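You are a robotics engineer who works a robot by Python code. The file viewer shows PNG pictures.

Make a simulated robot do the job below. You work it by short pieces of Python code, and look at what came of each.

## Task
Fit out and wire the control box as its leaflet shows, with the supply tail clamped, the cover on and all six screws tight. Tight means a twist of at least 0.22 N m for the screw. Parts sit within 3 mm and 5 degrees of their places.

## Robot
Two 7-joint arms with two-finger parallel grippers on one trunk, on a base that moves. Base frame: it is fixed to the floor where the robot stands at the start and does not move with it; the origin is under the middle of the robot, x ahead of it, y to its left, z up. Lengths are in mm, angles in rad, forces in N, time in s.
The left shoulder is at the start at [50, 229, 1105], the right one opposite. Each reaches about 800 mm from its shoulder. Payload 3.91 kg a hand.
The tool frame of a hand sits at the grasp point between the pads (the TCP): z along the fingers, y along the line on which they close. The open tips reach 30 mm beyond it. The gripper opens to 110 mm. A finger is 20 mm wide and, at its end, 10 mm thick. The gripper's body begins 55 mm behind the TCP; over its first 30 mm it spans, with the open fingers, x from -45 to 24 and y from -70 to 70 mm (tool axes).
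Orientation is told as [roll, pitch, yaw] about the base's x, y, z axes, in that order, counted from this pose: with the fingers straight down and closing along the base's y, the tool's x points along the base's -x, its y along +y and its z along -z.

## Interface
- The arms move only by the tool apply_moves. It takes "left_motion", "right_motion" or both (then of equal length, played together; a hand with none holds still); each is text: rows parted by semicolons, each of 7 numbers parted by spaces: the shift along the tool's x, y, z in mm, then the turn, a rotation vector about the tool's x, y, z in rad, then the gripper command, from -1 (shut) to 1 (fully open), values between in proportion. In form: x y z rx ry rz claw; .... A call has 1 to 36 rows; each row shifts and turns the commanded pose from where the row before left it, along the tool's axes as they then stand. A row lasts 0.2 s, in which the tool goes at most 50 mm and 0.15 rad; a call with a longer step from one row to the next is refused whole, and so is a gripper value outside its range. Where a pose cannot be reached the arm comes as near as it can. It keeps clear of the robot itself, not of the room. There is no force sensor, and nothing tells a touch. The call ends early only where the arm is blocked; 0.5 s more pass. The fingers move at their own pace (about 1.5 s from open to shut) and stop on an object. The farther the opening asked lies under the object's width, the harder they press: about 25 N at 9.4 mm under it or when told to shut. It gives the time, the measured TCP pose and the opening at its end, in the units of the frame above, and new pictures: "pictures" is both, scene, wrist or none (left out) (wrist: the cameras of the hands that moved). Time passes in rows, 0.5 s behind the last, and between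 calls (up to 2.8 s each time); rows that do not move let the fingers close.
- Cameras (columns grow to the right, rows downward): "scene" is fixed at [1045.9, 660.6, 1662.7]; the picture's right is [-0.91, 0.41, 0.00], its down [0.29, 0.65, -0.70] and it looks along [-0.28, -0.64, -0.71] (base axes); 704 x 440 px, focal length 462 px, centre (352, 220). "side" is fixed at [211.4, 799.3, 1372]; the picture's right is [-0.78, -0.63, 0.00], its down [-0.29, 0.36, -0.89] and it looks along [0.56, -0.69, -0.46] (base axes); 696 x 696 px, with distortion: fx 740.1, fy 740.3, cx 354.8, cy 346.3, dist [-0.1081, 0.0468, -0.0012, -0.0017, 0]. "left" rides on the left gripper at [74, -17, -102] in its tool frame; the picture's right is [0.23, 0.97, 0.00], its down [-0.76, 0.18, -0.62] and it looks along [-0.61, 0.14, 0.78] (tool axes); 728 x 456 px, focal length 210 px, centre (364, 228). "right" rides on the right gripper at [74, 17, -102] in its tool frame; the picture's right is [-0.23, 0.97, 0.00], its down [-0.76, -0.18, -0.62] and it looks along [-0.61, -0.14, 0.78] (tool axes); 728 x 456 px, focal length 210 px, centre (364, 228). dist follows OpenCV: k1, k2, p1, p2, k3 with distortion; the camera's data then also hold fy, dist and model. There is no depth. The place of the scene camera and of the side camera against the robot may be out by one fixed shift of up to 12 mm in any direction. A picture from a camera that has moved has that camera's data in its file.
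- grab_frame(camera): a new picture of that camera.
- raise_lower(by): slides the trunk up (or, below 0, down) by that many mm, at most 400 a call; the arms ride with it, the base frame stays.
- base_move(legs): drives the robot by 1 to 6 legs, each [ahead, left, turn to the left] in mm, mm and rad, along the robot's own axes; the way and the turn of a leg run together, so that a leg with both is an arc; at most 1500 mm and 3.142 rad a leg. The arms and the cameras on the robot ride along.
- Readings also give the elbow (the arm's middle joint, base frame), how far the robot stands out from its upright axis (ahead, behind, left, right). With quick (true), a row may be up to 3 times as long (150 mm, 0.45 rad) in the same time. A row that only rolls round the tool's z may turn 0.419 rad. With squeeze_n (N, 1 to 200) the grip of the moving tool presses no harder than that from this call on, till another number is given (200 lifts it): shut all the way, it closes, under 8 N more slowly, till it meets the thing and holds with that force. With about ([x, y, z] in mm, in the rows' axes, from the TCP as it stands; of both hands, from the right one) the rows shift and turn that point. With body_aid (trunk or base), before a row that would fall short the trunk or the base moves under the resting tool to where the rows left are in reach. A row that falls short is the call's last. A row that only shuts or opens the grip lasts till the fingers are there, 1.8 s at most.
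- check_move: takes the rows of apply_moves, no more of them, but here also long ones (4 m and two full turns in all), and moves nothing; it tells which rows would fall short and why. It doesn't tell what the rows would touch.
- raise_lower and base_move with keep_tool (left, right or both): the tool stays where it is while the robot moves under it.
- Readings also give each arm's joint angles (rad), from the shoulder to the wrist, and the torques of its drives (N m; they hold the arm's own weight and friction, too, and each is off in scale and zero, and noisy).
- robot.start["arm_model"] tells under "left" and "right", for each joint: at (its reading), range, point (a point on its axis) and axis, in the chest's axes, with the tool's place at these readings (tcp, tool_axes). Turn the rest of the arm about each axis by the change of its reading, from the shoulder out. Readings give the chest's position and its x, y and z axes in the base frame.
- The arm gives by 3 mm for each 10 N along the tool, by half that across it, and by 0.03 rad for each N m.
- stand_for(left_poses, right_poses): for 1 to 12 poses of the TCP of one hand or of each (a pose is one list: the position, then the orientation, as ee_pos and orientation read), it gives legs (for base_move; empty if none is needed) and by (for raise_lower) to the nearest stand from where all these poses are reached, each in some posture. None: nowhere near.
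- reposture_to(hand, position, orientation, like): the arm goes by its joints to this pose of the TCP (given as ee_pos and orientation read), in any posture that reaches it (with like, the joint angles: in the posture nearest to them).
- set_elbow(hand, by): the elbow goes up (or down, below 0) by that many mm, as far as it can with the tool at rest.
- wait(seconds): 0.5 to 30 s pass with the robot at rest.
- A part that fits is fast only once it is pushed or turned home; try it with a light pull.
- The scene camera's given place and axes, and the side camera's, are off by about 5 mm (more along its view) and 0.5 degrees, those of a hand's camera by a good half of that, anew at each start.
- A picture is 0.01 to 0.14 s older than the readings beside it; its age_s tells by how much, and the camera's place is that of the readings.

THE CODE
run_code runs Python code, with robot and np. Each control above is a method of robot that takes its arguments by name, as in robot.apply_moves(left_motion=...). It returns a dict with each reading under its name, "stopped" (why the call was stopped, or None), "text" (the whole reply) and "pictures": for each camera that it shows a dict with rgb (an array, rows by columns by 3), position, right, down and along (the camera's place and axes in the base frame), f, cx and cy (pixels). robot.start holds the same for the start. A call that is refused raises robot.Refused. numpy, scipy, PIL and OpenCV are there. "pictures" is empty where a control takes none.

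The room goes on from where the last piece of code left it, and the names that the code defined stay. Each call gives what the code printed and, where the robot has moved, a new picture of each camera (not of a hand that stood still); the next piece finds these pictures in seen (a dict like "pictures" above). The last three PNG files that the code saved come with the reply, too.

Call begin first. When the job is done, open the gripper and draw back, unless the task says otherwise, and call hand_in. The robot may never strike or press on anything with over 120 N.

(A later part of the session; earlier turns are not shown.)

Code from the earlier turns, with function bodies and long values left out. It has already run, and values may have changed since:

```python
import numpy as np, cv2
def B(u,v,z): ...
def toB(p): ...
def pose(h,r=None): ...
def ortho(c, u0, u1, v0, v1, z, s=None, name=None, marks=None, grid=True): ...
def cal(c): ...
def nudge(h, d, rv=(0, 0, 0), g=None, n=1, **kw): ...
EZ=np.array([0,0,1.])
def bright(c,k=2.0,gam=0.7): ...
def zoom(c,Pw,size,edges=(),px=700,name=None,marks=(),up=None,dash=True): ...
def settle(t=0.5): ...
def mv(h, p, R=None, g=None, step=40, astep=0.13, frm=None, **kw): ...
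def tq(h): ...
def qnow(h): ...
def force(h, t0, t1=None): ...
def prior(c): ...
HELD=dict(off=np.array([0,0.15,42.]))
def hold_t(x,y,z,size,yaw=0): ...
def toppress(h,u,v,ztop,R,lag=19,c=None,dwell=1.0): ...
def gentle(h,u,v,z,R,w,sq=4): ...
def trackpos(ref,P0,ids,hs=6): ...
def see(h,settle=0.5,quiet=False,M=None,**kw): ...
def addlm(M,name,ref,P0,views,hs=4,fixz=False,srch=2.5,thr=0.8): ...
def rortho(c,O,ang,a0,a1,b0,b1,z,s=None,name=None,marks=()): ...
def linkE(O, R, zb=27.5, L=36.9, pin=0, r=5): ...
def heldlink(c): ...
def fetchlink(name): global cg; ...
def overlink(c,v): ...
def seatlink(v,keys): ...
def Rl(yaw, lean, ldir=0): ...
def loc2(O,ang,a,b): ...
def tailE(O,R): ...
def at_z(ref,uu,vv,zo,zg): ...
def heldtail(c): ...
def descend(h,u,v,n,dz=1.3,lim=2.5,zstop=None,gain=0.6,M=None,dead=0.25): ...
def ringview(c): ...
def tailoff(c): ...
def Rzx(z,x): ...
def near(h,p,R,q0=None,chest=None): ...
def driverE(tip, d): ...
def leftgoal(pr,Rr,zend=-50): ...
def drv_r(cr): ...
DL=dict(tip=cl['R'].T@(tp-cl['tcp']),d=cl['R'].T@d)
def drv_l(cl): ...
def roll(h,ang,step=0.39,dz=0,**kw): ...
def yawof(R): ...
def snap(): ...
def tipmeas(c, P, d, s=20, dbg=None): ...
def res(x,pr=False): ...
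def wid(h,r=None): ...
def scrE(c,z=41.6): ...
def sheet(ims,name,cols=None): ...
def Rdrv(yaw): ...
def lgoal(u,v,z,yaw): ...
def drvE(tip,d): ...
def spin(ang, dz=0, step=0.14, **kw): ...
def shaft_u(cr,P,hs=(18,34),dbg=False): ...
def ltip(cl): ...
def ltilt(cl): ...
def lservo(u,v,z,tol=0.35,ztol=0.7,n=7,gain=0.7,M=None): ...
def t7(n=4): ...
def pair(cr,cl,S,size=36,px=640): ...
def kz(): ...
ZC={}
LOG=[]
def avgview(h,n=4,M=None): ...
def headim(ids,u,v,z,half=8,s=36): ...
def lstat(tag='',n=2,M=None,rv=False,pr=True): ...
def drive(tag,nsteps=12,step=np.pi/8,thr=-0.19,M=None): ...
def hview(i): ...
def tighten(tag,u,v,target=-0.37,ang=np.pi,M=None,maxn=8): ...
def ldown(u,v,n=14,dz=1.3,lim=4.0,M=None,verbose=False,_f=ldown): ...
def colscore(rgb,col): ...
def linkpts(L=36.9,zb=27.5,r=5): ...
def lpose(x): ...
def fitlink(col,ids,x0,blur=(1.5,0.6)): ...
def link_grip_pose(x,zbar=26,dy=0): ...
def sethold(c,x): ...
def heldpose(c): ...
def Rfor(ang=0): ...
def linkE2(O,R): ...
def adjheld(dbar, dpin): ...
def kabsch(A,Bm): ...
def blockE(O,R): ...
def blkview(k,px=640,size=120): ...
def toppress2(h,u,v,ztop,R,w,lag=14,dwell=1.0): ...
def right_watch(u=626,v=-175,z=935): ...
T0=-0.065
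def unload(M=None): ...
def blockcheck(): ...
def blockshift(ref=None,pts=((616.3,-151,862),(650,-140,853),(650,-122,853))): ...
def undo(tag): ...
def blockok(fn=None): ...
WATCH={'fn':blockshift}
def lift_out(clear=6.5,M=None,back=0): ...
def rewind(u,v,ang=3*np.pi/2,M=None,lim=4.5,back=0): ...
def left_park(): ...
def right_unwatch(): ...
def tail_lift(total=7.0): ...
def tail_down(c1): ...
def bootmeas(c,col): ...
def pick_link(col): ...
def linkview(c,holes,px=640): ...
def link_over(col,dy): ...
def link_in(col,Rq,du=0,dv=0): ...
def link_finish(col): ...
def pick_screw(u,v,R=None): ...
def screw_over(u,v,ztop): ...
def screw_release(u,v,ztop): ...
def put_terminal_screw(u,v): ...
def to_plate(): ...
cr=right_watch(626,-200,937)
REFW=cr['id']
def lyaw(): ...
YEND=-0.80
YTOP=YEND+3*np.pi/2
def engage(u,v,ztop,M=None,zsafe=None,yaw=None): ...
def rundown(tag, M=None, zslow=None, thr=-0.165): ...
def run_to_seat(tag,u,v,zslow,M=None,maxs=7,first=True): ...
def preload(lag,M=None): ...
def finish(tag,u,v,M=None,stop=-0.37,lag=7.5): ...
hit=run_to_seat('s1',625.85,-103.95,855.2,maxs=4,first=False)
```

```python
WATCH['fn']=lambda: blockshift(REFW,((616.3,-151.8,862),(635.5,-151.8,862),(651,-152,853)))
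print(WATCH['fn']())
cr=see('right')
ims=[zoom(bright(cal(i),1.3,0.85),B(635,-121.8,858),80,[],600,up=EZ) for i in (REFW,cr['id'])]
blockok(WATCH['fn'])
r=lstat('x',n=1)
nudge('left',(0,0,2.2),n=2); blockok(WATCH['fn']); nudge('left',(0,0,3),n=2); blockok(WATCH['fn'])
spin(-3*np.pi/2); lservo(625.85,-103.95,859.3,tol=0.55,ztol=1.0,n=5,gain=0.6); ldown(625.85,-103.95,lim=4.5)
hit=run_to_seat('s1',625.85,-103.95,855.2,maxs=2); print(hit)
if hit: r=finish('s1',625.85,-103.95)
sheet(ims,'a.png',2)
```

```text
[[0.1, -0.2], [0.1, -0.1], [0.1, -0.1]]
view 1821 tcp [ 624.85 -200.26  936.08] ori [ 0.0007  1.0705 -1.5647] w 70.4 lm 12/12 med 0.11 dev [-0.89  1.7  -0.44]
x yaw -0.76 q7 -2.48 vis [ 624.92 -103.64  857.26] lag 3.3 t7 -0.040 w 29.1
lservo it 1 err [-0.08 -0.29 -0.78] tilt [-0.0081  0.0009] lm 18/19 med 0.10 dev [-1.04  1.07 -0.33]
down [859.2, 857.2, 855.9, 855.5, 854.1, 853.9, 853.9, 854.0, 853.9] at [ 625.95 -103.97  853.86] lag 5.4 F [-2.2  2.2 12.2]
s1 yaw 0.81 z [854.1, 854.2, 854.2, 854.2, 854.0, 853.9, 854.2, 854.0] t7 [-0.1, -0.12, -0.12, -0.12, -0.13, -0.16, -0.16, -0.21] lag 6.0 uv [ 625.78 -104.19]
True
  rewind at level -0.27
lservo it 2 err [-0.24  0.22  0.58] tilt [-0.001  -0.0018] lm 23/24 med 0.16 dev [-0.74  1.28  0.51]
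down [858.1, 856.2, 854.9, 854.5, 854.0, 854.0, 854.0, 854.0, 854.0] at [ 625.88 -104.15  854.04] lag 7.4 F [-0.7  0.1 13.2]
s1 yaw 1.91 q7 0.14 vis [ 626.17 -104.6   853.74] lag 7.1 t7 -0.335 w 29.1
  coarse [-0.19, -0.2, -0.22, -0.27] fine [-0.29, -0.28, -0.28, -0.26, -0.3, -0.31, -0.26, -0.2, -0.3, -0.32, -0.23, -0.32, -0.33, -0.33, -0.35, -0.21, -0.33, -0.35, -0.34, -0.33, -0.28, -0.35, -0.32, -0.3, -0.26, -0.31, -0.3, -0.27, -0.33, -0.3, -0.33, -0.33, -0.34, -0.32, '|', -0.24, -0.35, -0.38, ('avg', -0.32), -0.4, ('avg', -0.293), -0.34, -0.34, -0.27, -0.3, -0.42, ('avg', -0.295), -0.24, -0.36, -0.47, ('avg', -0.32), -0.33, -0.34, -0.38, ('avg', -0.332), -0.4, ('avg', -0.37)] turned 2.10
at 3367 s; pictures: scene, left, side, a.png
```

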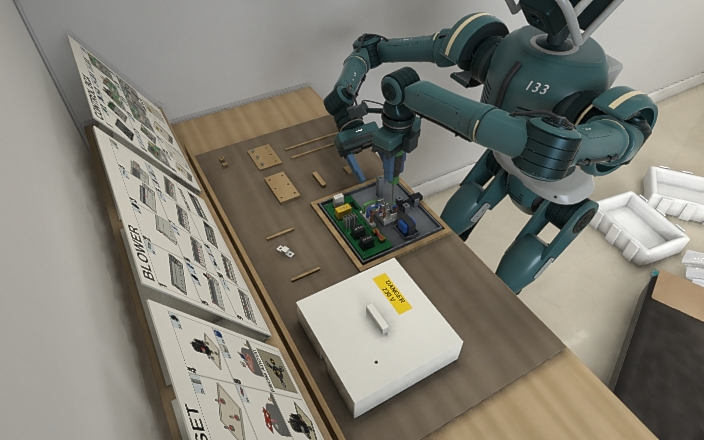

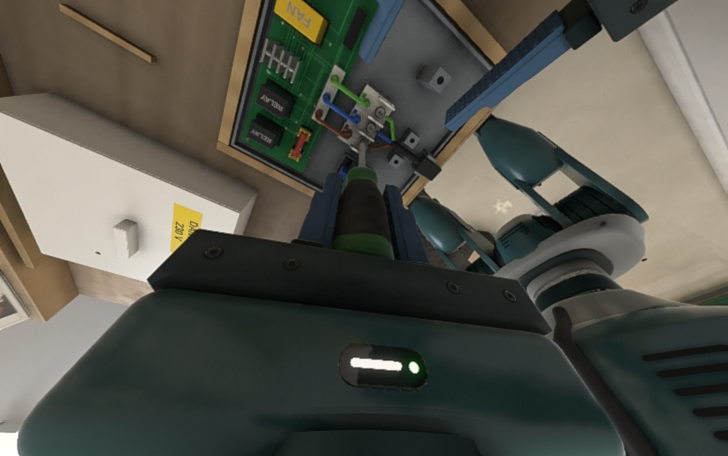

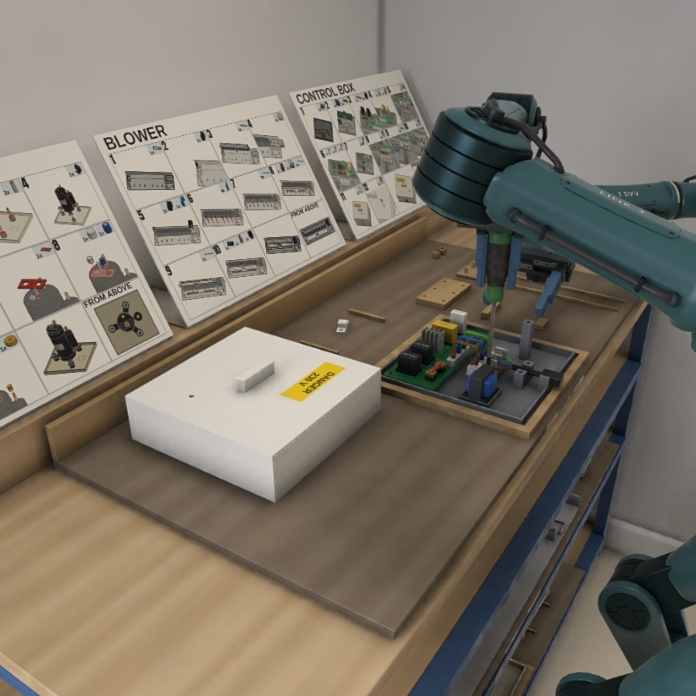

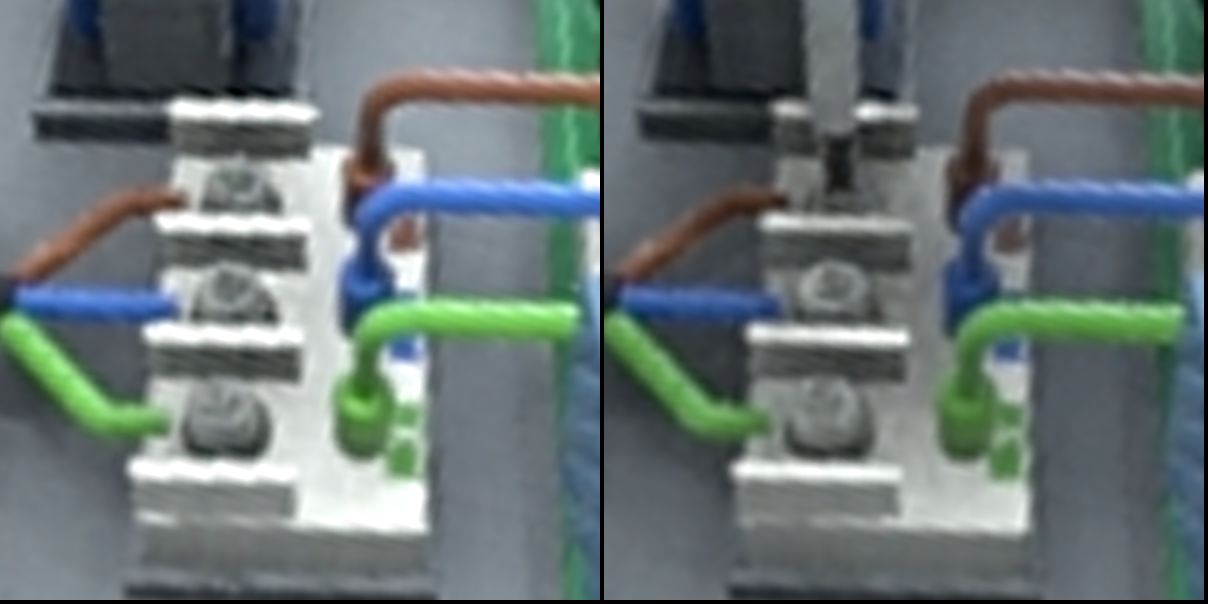

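```python
def creep(tag,n=24,stop=-0.42,st=0.03,M=None):
    o=[]
    for it in range(n):
        if lyaw()<YEND-0.15: print('end of stroke'); break
        spin(st); x=(tq('left')[6]+3*t7(3)[0][6])/4; o.append(round(x,2))
        if x<stop: break
    print(o); return lstat(tag,n=8,M=M)
r=creep('s1')
sheet([hview(i) for i in (LOG[13]['id'],r['id'])],'a.png',2)
```

```text
[-0.51]
s1 yaw 1.89 q7 0.11 vis [ 626.21 -104.7   853.73] lag 7.0 t7 -0.488 w 29.1
at 3373 s; pictures: scene, side, a.png
```

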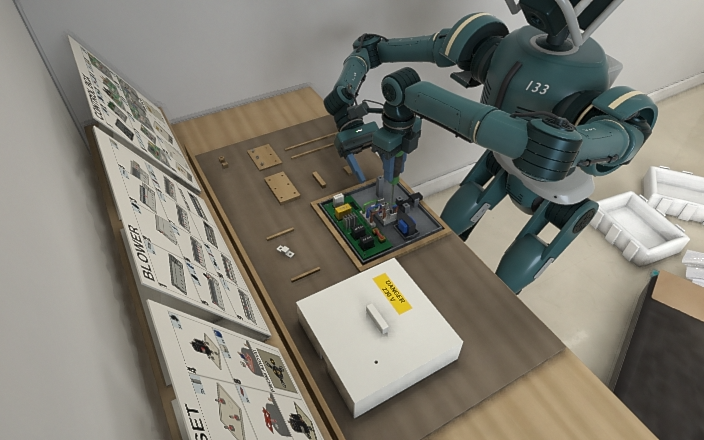

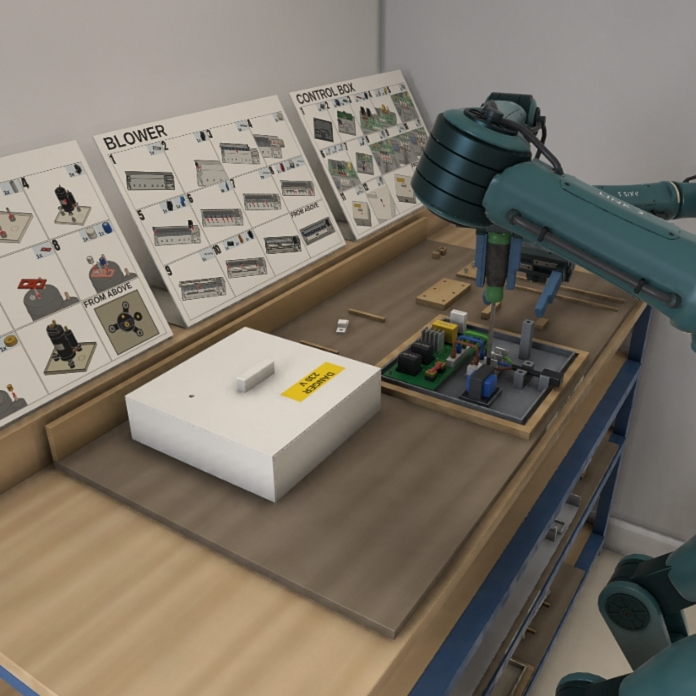

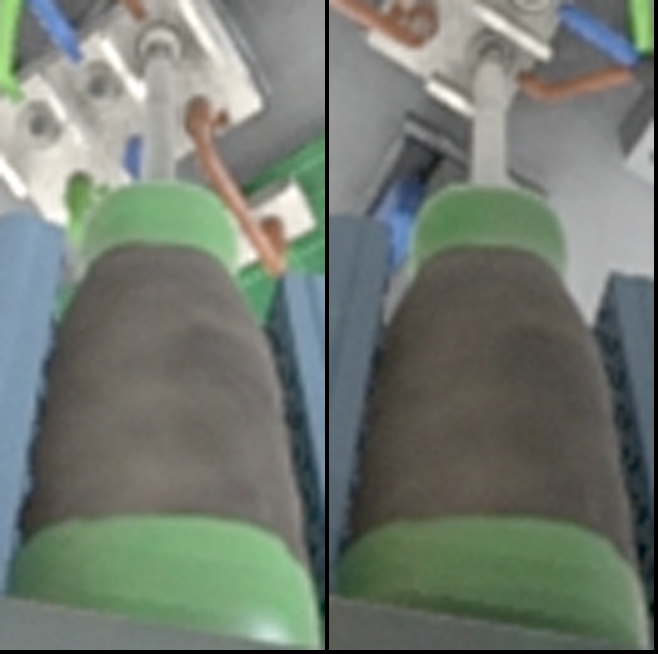

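```python
def release_driver(M=None):
    o=[]
    for i in range(12):
        net=t7(4)[0][6]-T0; o.append(round(net,2))
        if net>-0.045: break
        spin(-0.025)
    print('unload',o)
    lift_out(8,M); blockok(WATCH['fn']); print('watch',WATCH['fn']())
release_driver()
engage(625.85,-122.0,861,zsafe=890)
hit=run_to_seat('s2',625.85,-122.0,854.7,maxs=4); print(hit)
```

```text
unload [-0.39, -0.09, 0.02]
!! moved [[-1.2, 0.9], [-0.8, 1.0], [-0.7, 0.9]]
Traceback (most recent call last):
  File "code271", line 9, in <module>
    release_driver()
    ~~~~~~~~~~~~~~^^
  File "code271", line 8, in release_driver
    lift_out(8,M); blockok(WATCH['fn']); print('watch',WATCH['fn']())
    ~~~~~~~~^^^^^
  File "code251", line 13, in lift_out
    nudge('left',(0,0,2.2),n=2); r1=lstat('up',n=1,M=M,pr=False); blockok(WATCH['fn'])
                                                                  ~~~~~~~^^^^^^^^^^^^^
  File "code251", line 4, in blockok
    if all(x is None for x in o) or any(x is not None and max(map(abs,x))>0.6 for x in o): print('!! moved',o); raise RuntimeError('block')
                                                                                                                ^^^^^^^^^^^^^^^^^^^^^^^^^^^
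RuntimeError: block
at 3388 s; pictures: scene, side
```

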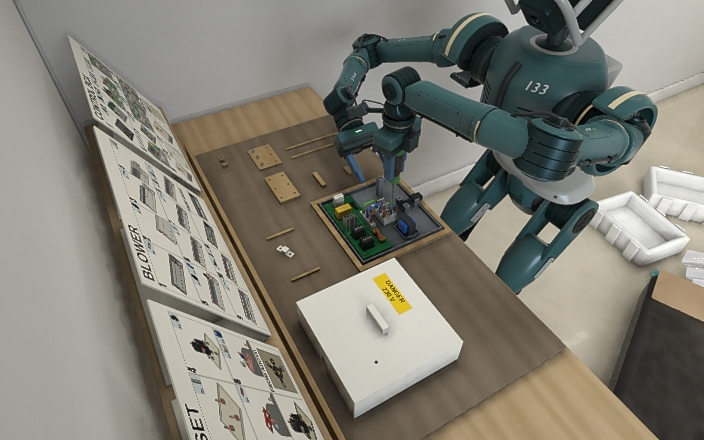

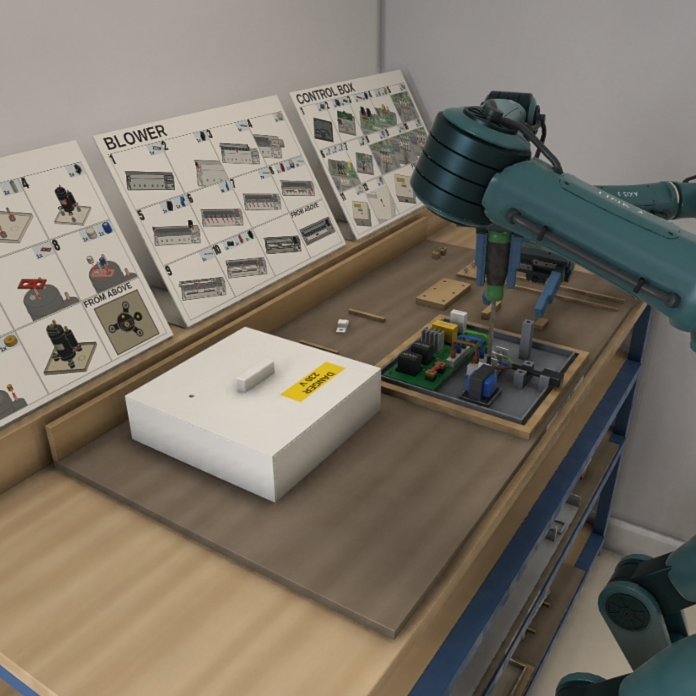

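```python
r=lstat('x',n=4); print([ (q['tag'],np.round(q['t'],2).tolist(),round(q['t7'],2)) for q in LOG[-5:]])
print(np.round(force('left',ZC['t0'])[:3],1), WATCH['fn']())
cr=see('right'); cl=see('left')
prev=[q for q in LOG if q['tag']=='s1'][-1]['id']
sheet([zoom(bright(cal(i),1.3,0.85),B(635,-121.8,858),90,[],900,up=EZ) for i in (REFW,cr['id'])]+[ortho(bright(cal(i),1.3,0.85),590,700,-170,-70,853,s=8) for i in (prev,cl['id'])],'a.png',2)
```

```text
x yaw 1.92 q7 0.15 vis [ 625.87 -104.36  855.78] lag 2.6 t7 -0.133 w 29.1
[('s1', [626.17, -104.6, 853.74], -0.34), ('s1', [626.21, -104.7, 853.73], -0.49), ('pre', [626.35, -104.75, 853.69], -0.06), ('up', [625.55, -104.32, 855.74], -0.1), ('x', [625.87, -104.36, 855.78], -0.13)]
[ 1.1 -0.2 -1. ] [[-1.0, 0.6], [-0.8, 0.6], [-0.6, 0.7]]
view 1876 tcp [ 625.08 -200.34  935.99] ori [ 0.0011  1.0704 -1.5634] w 70.4 lm 11/11 med 0.10 dev [-0.51  0.83  0.06]
view 1877 tcp [ 626.49 -103.93 1011.92] ori [ 0.0067 -0.001   1.923 ] w 29.1 lm 19/19 med 0.11 dev [-0.52  1.   -0.  ]
at 3397 s; pictures: scene, side, a.png
```

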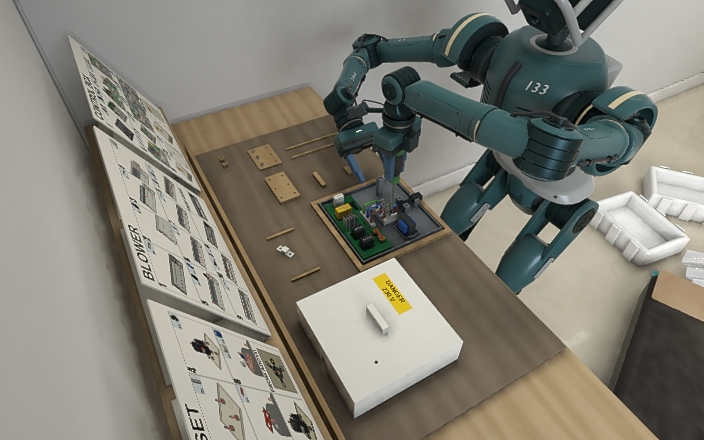

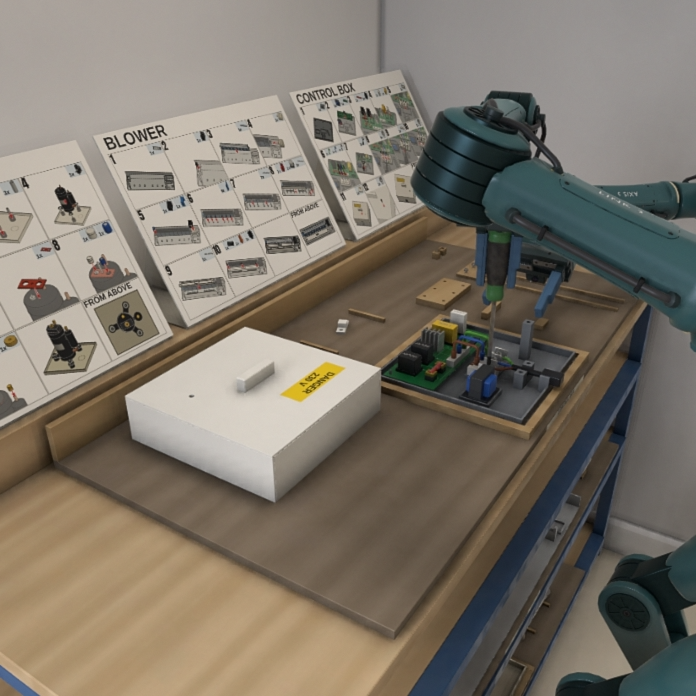

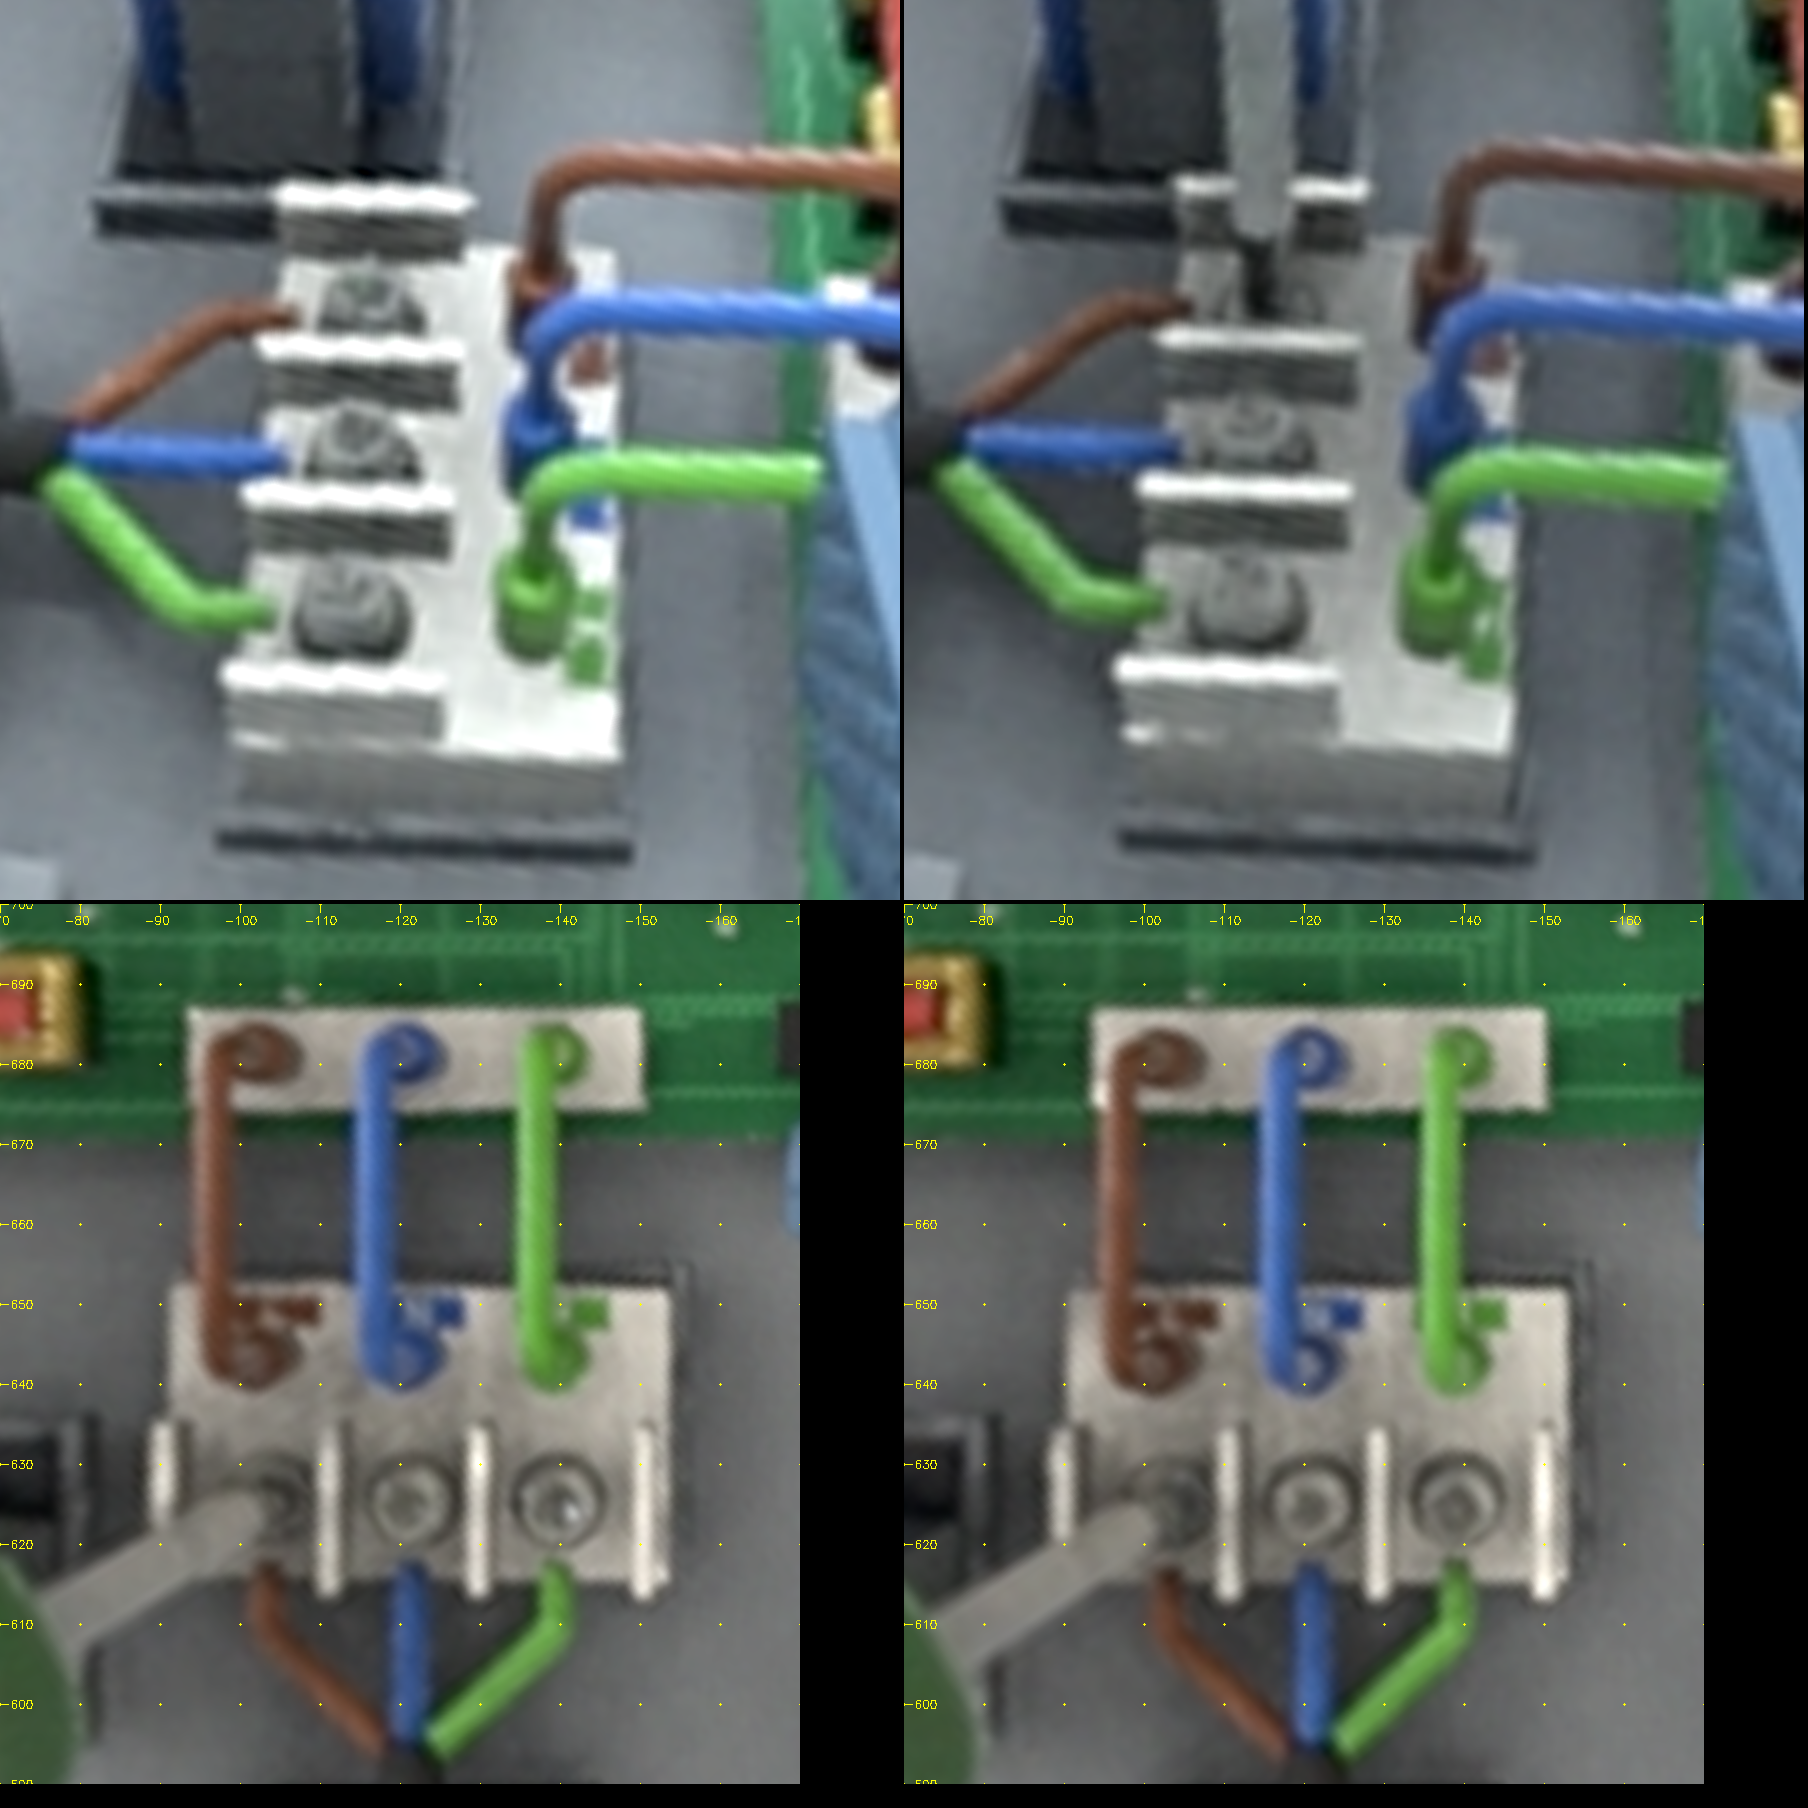

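```python
import inspect
r=lstat('now',n=2); print(WATCH['fn']())
p,R=pose('left'); print('fk tip',toB(p+R@DL['tip']))
ZC['cmd']=r['t'][2]+0.5
for k in range(4):
    nudge('left',(0,0,-2.5),n=3); ZC['cmd']-=2.5
    r=lstat('dn',n=2); print(WATCH['fn']())
```

```text
now yaw 1.92 q7 0.14 vis [ 625.27 -103.75  855.94] lag 2.7 t7 -0.050 w 29.1
[[-0.4, 0.3], [-0.5, 0.2], [-0.5, 0.2]]
fk tip [ 626.55549048 -104.43985769  854.89930002]
dn yaw 1.92 q7 0.14 vis [ 626.19 -104.2   854.3 ] lag 0.4 t7 -0.125 w 29.1
[[-0.4, 0.3], [-0.4, 0.1], [-0.4, -0.1]]
dn yaw 1.92 q7 0.14 vis [ 626.24 -104.18  853.86] lag 2.4 t7 -0.130 w 29.1
[[-0.4, 0.3], [-0.3, 0.1], [-0.4, -0.1]]
dn yaw 1.93 q7 0.14 vis [ 626.31 -104.23  853.86] lag 4.9 t7 -0.085 w 29.1
[[-0.4, 0.3], [-0.3, 0.1], [-0.4, -0.1]]
dn yaw 1.93 q7 0.14 vis [ 626.32 -104.21  853.73] lag 7.3 t7 -0.075 w 29.1
[[-0.4, 0.2], [-0.4, 0.1], [-0.4, -0.1]]
at 3411 s; pictures: scene, side
```

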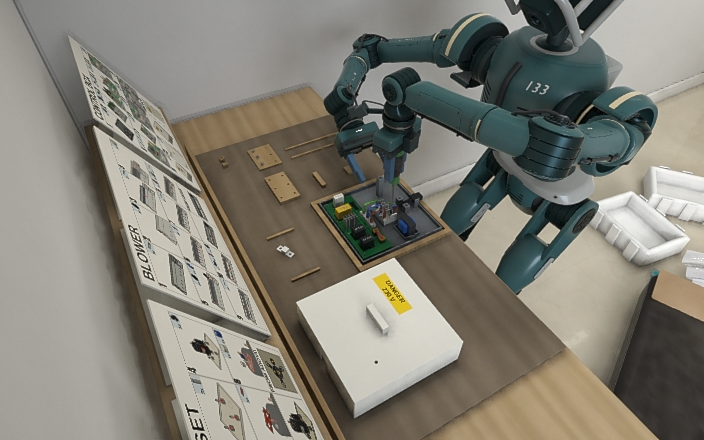

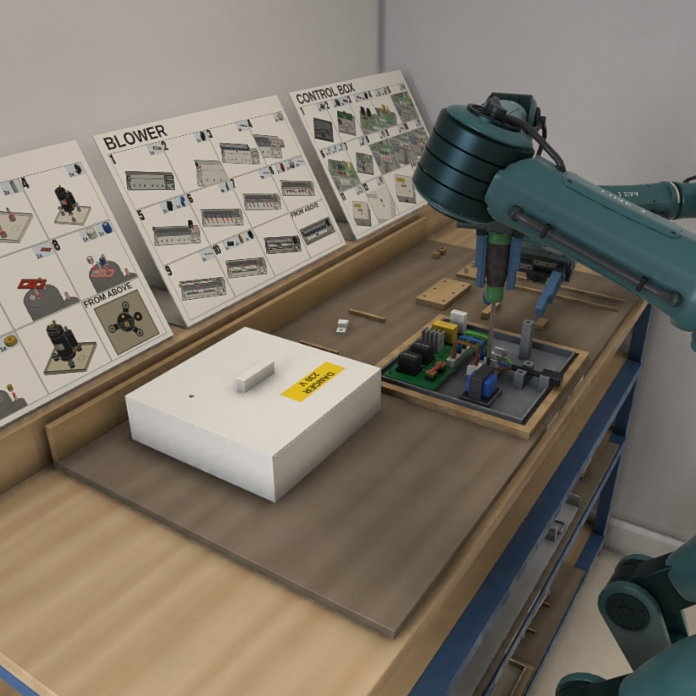

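```python
nudge('left',(0,0,-3),n=3); ZC['cmd']-=3; settle(1.0)
r=lstat('press',n=4); print(WATCH['fn']())
for k in range(2):
    spin(-0.03); print('t7',t7(6)[0][6].round(3),WATCH['fn']())
r=lstat('pre',n=2)
up=r['lag']-0.5
nudge('left',(0,0,up),n=4); ZC['cmd']+=up
r=lstat('unl',n=6); print(WATCH['fn']())
for k in range(3):
    nudge('left',(0,0,1.2),n=2); ZC['cmd']+=1.2
    r=lstat('up',n=2); o=WATCH['fn'](); print(o)
    if max(abs(x[0]) for x in o if x)>0.7: print('stop'); break
```

```text
press yaw 1.93 q7 0.14 vis [ 626.33 -104.24  853.76] lag 10.3 t7 -0.098 w 29.1
[[-0.4, 0.2], [-0.5, -0.0], [-0.5, -0.1]]
t7 -0.038 [[-0.3, 0.2], [-0.5, -0.0], [-0.5, -0.2]]
t7 -0.04 [[-0.4, 0.2], [-0.4, 0.0], [-0.5, -0.1]]
pre yaw 1.99 q7 0.20 vis [ 626.41 -104.27  853.69] lag 10.3 t7 -0.075 w 29.1
unl yaw 1.99 q7 0.20 vis [ 626.42 -104.28  853.83] lag 0.6 t7 -0.048 w 29.1
[[-0.3, 0.2], [-0.3, 0.0], [-0.3, -0.1]]
up yaw 1.99 q7 0.20 vis [ 626.03 -104.24  854.25] lag -0.1 t7 -0.070 w 29.1
[[-0.4, 0.2], [-0.4, 0.1], [-0.5, 0.1]]
up yaw 1.99 q7 0.20 vis [ 626.23 -104.16  855.62] lag 0.0 t7 -0.095 w 29.1
[[-0.4, 0.2], [-0.3, 0.2], [-0.4, 0.2]]
up yaw 1.98 q7 0.20 vis [ 625.36 -103.6   856.64] lag -0.2 t7 -0.090 w 29.1
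[[-0.4, 0.3], [-0.4, 0.2], [-0.4, 0.1]]
at 3437 s; pictures: scene, left, side
```

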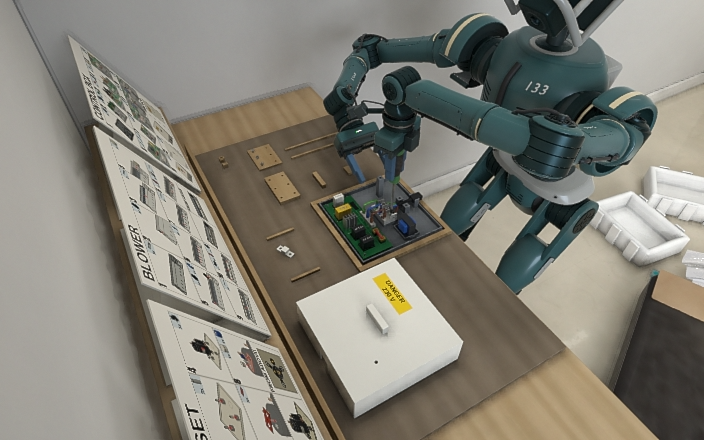

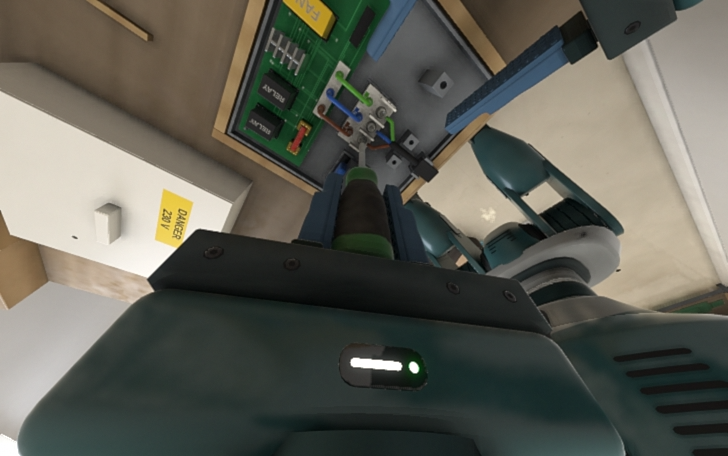

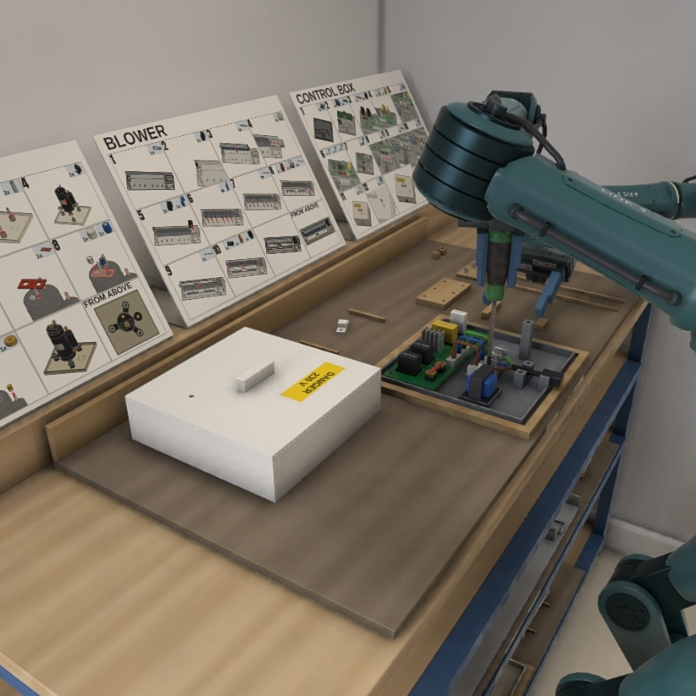

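```python
for k in range(3):
    nudge('left',(0,0,1.8),n=2); ZC['cmd']+=1.8
    r=lstat('up',n=1); o=WATCH['fn'](); print(o)
    if max(abs(x[0]) for x in o if x)>0.8: print('stop'); break
else:
    nudge('left',(0,0,20),n=3); r=lstat('up',n=1); print(WATCH['fn']())
cr=see('right'); 
Sx=B(632,-122,858)
ims=[zoom(bright(cal(i),1.4,0.8),Sx,70,[],900,up=EZ) for i in (REFW,cr['id'])]
sheet(ims,'a.png',2)
```

```text
up yaw 1.99 q7 0.20 vis [ 625.97 -103.88  858.67] lag 0.1 t7 -0.100 w 29.1
[[-0.4, 0.2], [-0.4, 0.2], [-0.5, 0.1]]
up yaw 1.99 q7 0.20 vis [ 626.08 -103.77  860.64] lag 0.3 t7 -0.140 w 29.1
[[-0.4, 0.2], [-0.3, 0.2], [-0.5, 0.1]]
up yaw 1.99 q7 0.20 vis [ 626.1  -103.78  861.95] lag -0.2 t7 -0.060 w 29.1
[[-0.4, 0.2], [-0.4, 0.2], [-0.4, 0.1]]
up yaw 1.99 q7 0.19 vis [ 626.15 -103.76  881.85] lag 19.7 t7 -0.040 w 29.1
[[-0.5, 0.3], [-0.3, 0.2], [-0.5, 0.1]]
view 1909 tcp [ 624.93 -200.27  935.88] ori [ 0.0014  1.0713 -1.5637] w 70.4 lm 12/13 med 0.10 dev [-0.87  0.92 -0.19]
at 3445 s; pictures: scene, left, side, a.png
```

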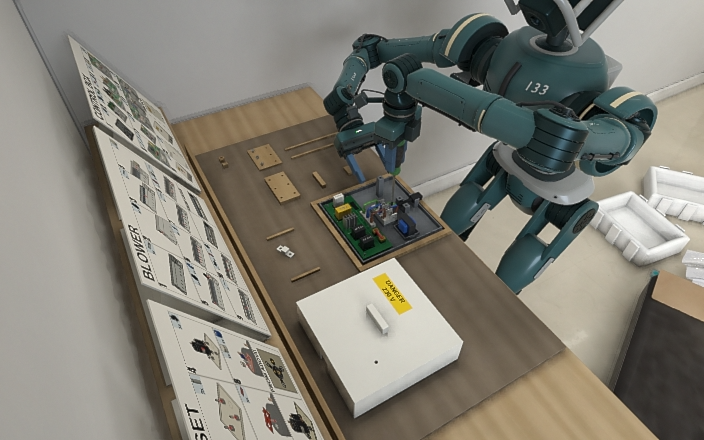

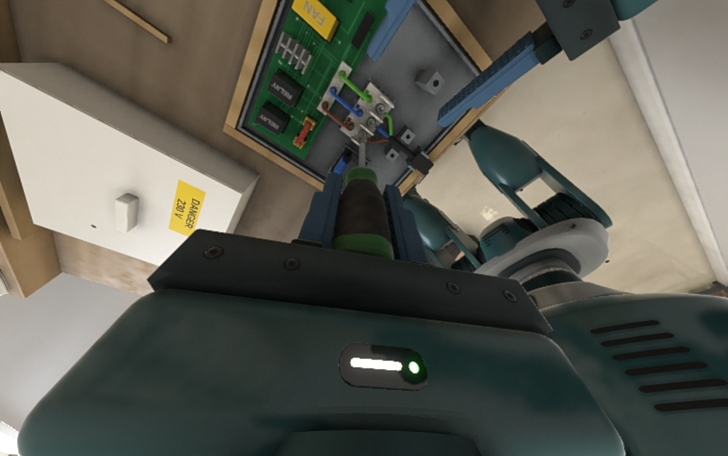

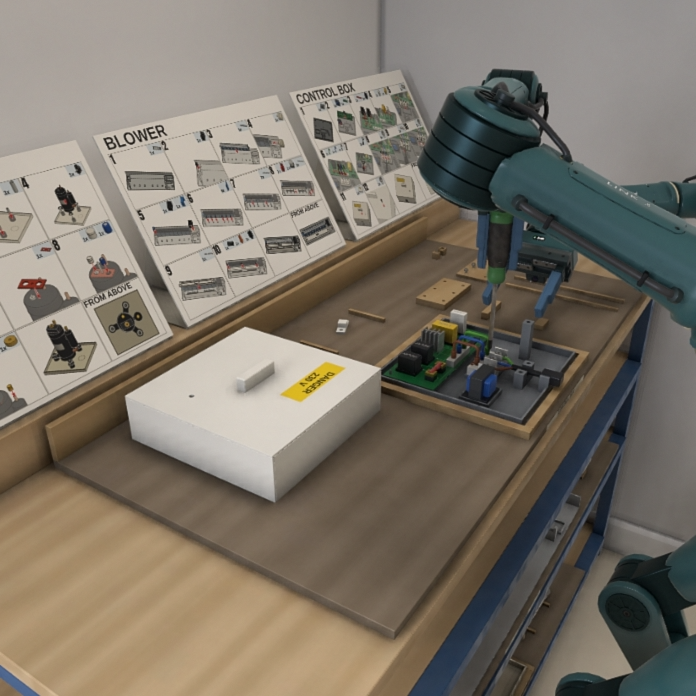

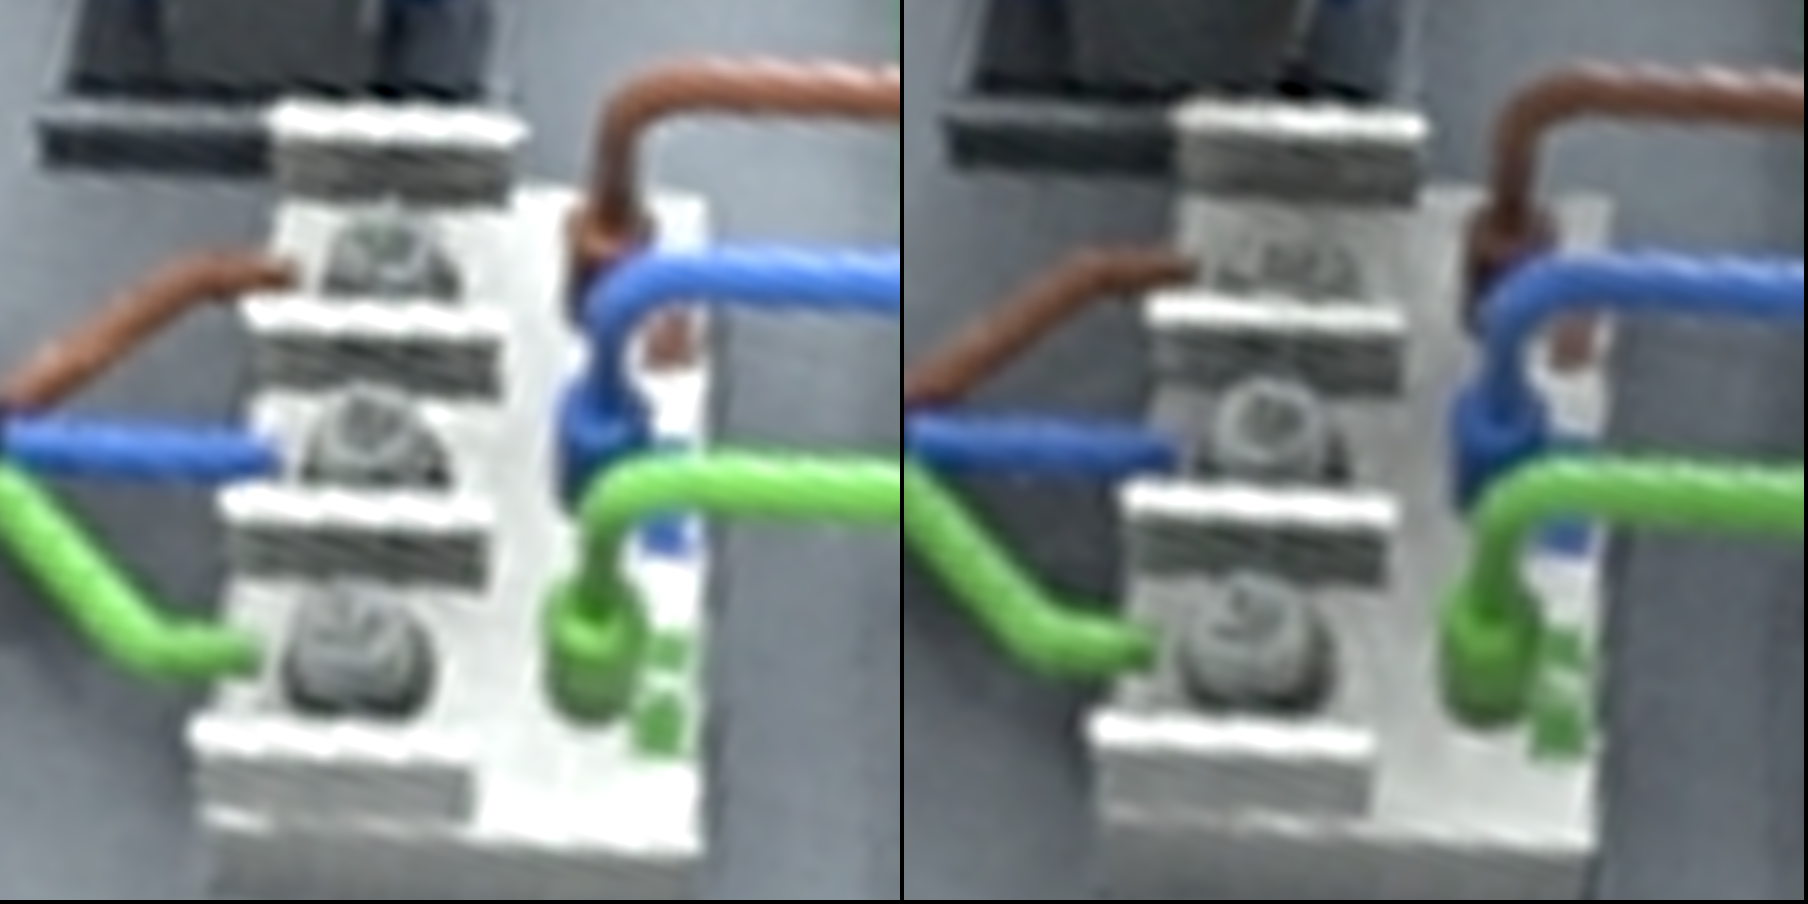

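```python
REFW=1909
WATCH['fn']=lambda: blockshift(REFW)
print(WATCH['fn'](),YTOP,YEND)
S2=(625.55,-121.85)
r=engage(S2[0],S2[1],861)
cr=see('right',quiet=True); cl=see('left',quiet=True)
lstat('eng'); print(WATCH['fn']())
sheet(pair(cr,cl,B(S2[0],S2[1],857)),'a.png',2)
```

```text
[[0.0, -0.0], [-0.0, -0.0], [-0.0, -0.0]] 3.91238898038469 -0.8
lservo it 2 err [-0.5  -0.35 -0.55] tilt [-0.0032 -0.0018] lm 19/21 med 0.15 dev [-0.37  0.59 -0.18]
lservo it 6 err [-0.82 -0.18 -0.16] tilt [-0.0027 -0.0004] lm 21/23 med 0.13 dev [-0.12  0.67  0.66]
down [862.4, 861.1, 859.8, 859.3, 857.9, 857.9, 857.8, 857.8] at [ 625.83 -121.43  857.79] lag 4.5 F [0.3 0.1 8.8]
eng yaw 4.30 q7 2.38 vis [ 625.84 -121.45  857.85] lag 4.6 t7 -0.075 w 29.1
[[0.2, -0.3], [-0.1, -0.4], [0.1, -0.2]]
at 3479 s; pictures: scene, left, side, a.png
```

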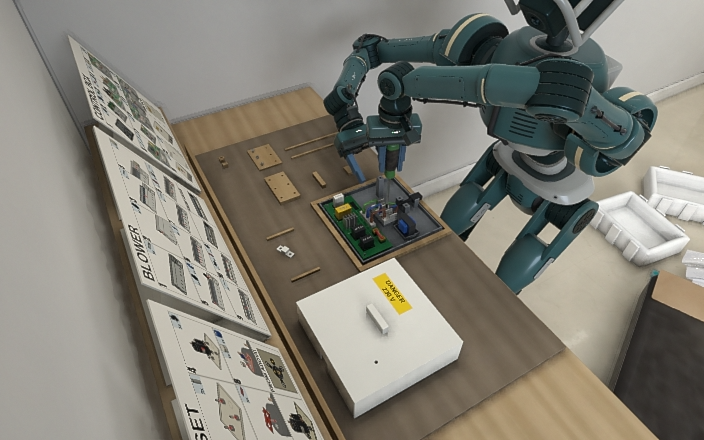

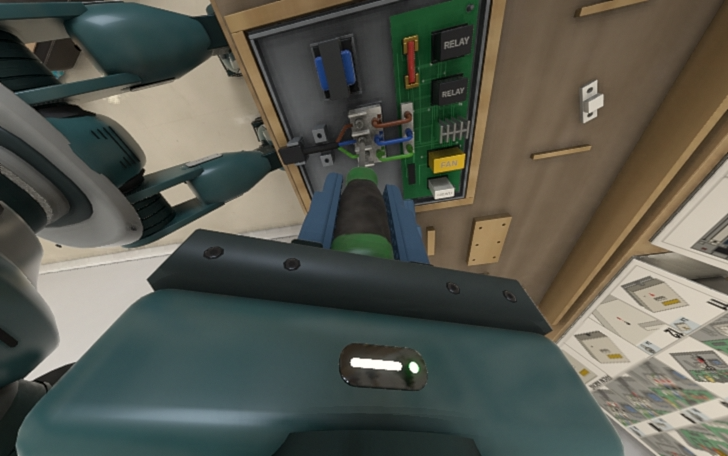

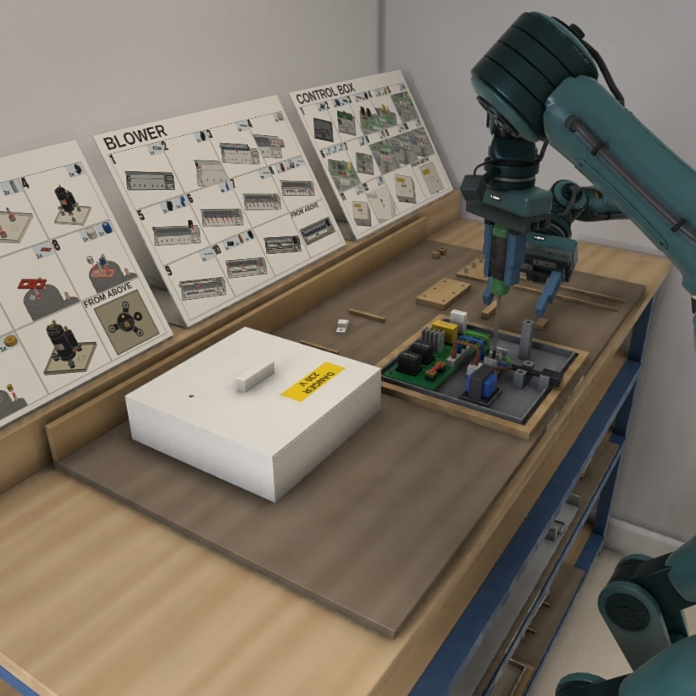

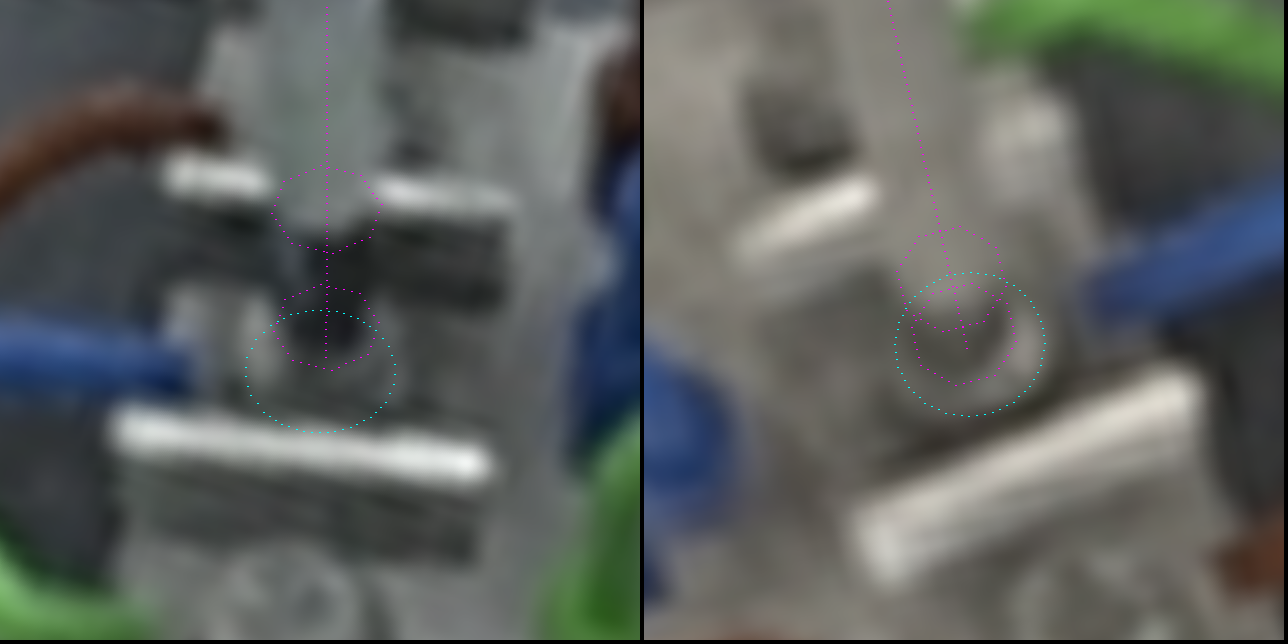

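```python
ok=run_to_seat('s2',S2[0],S2[1],854.7,maxs=3,first=True); print(ok, WATCH['fn']())
```

```text
s2 yaw -0.80 z [857.6, 857.9, 856.8, 856.7, 856.7, 856.5, 856.6] t7 [-0.06, -0.07, -0.01, -0.05, -0.02, -0.03, -0.08] lag 4.0 uv [ 625.67 -121.98]
lservo it 2 err [-0.19 -0.29  0.45] tilt [-0.0008  0.001 ] lm 18/18 med 0.11 dev [-0.43  1.1   0.1 ]
down [859.9, 859.7, 858.2, 857.0, 856.5, 856.5, 856.4, 856.4] at [ 626.02 -121.65  856.4 ] lag 5.6 F [-0.2  0.  10.6]
s2 yaw -0.80 z [856.5, 856.3, 856.2, 856.2, 856.1, 856.2, 855.9] t7 [-0.08, -0.1, -0.07, -0.08, -0.11, -0.08, 0.01] lag 5.7 uv [ 625.76 -122.01]
lservo it 1 err [ 0.03 -0.49 -0.78] tilt [-0.0023  0.0051] lm 19/20 med 0.13 dev [ 0.1   0.5  -0.02]
down [860.4, 859.2, 858.0, 857.1, 855.8, 855.8, 855.8, 855.8, 855.7] at [ 625.91 -121.8   855.71] lag 5.6 F [-0.5  0.7 14.1]
s2 yaw -0.80 z [855.8, 855.5, 855.4, 855.6, 855.6, 855.4, 855.4] t7 [-0.07, -0.1, -0.09, -0.02, -0.06, -0.01, -0.11] lag 5.9 uv [ 625.72 -122.01]
False [[0.2, -0.4], [0.0, -0.4], [0.1, -0.2]]
at 3583 s; pictures: scene, left, side
```

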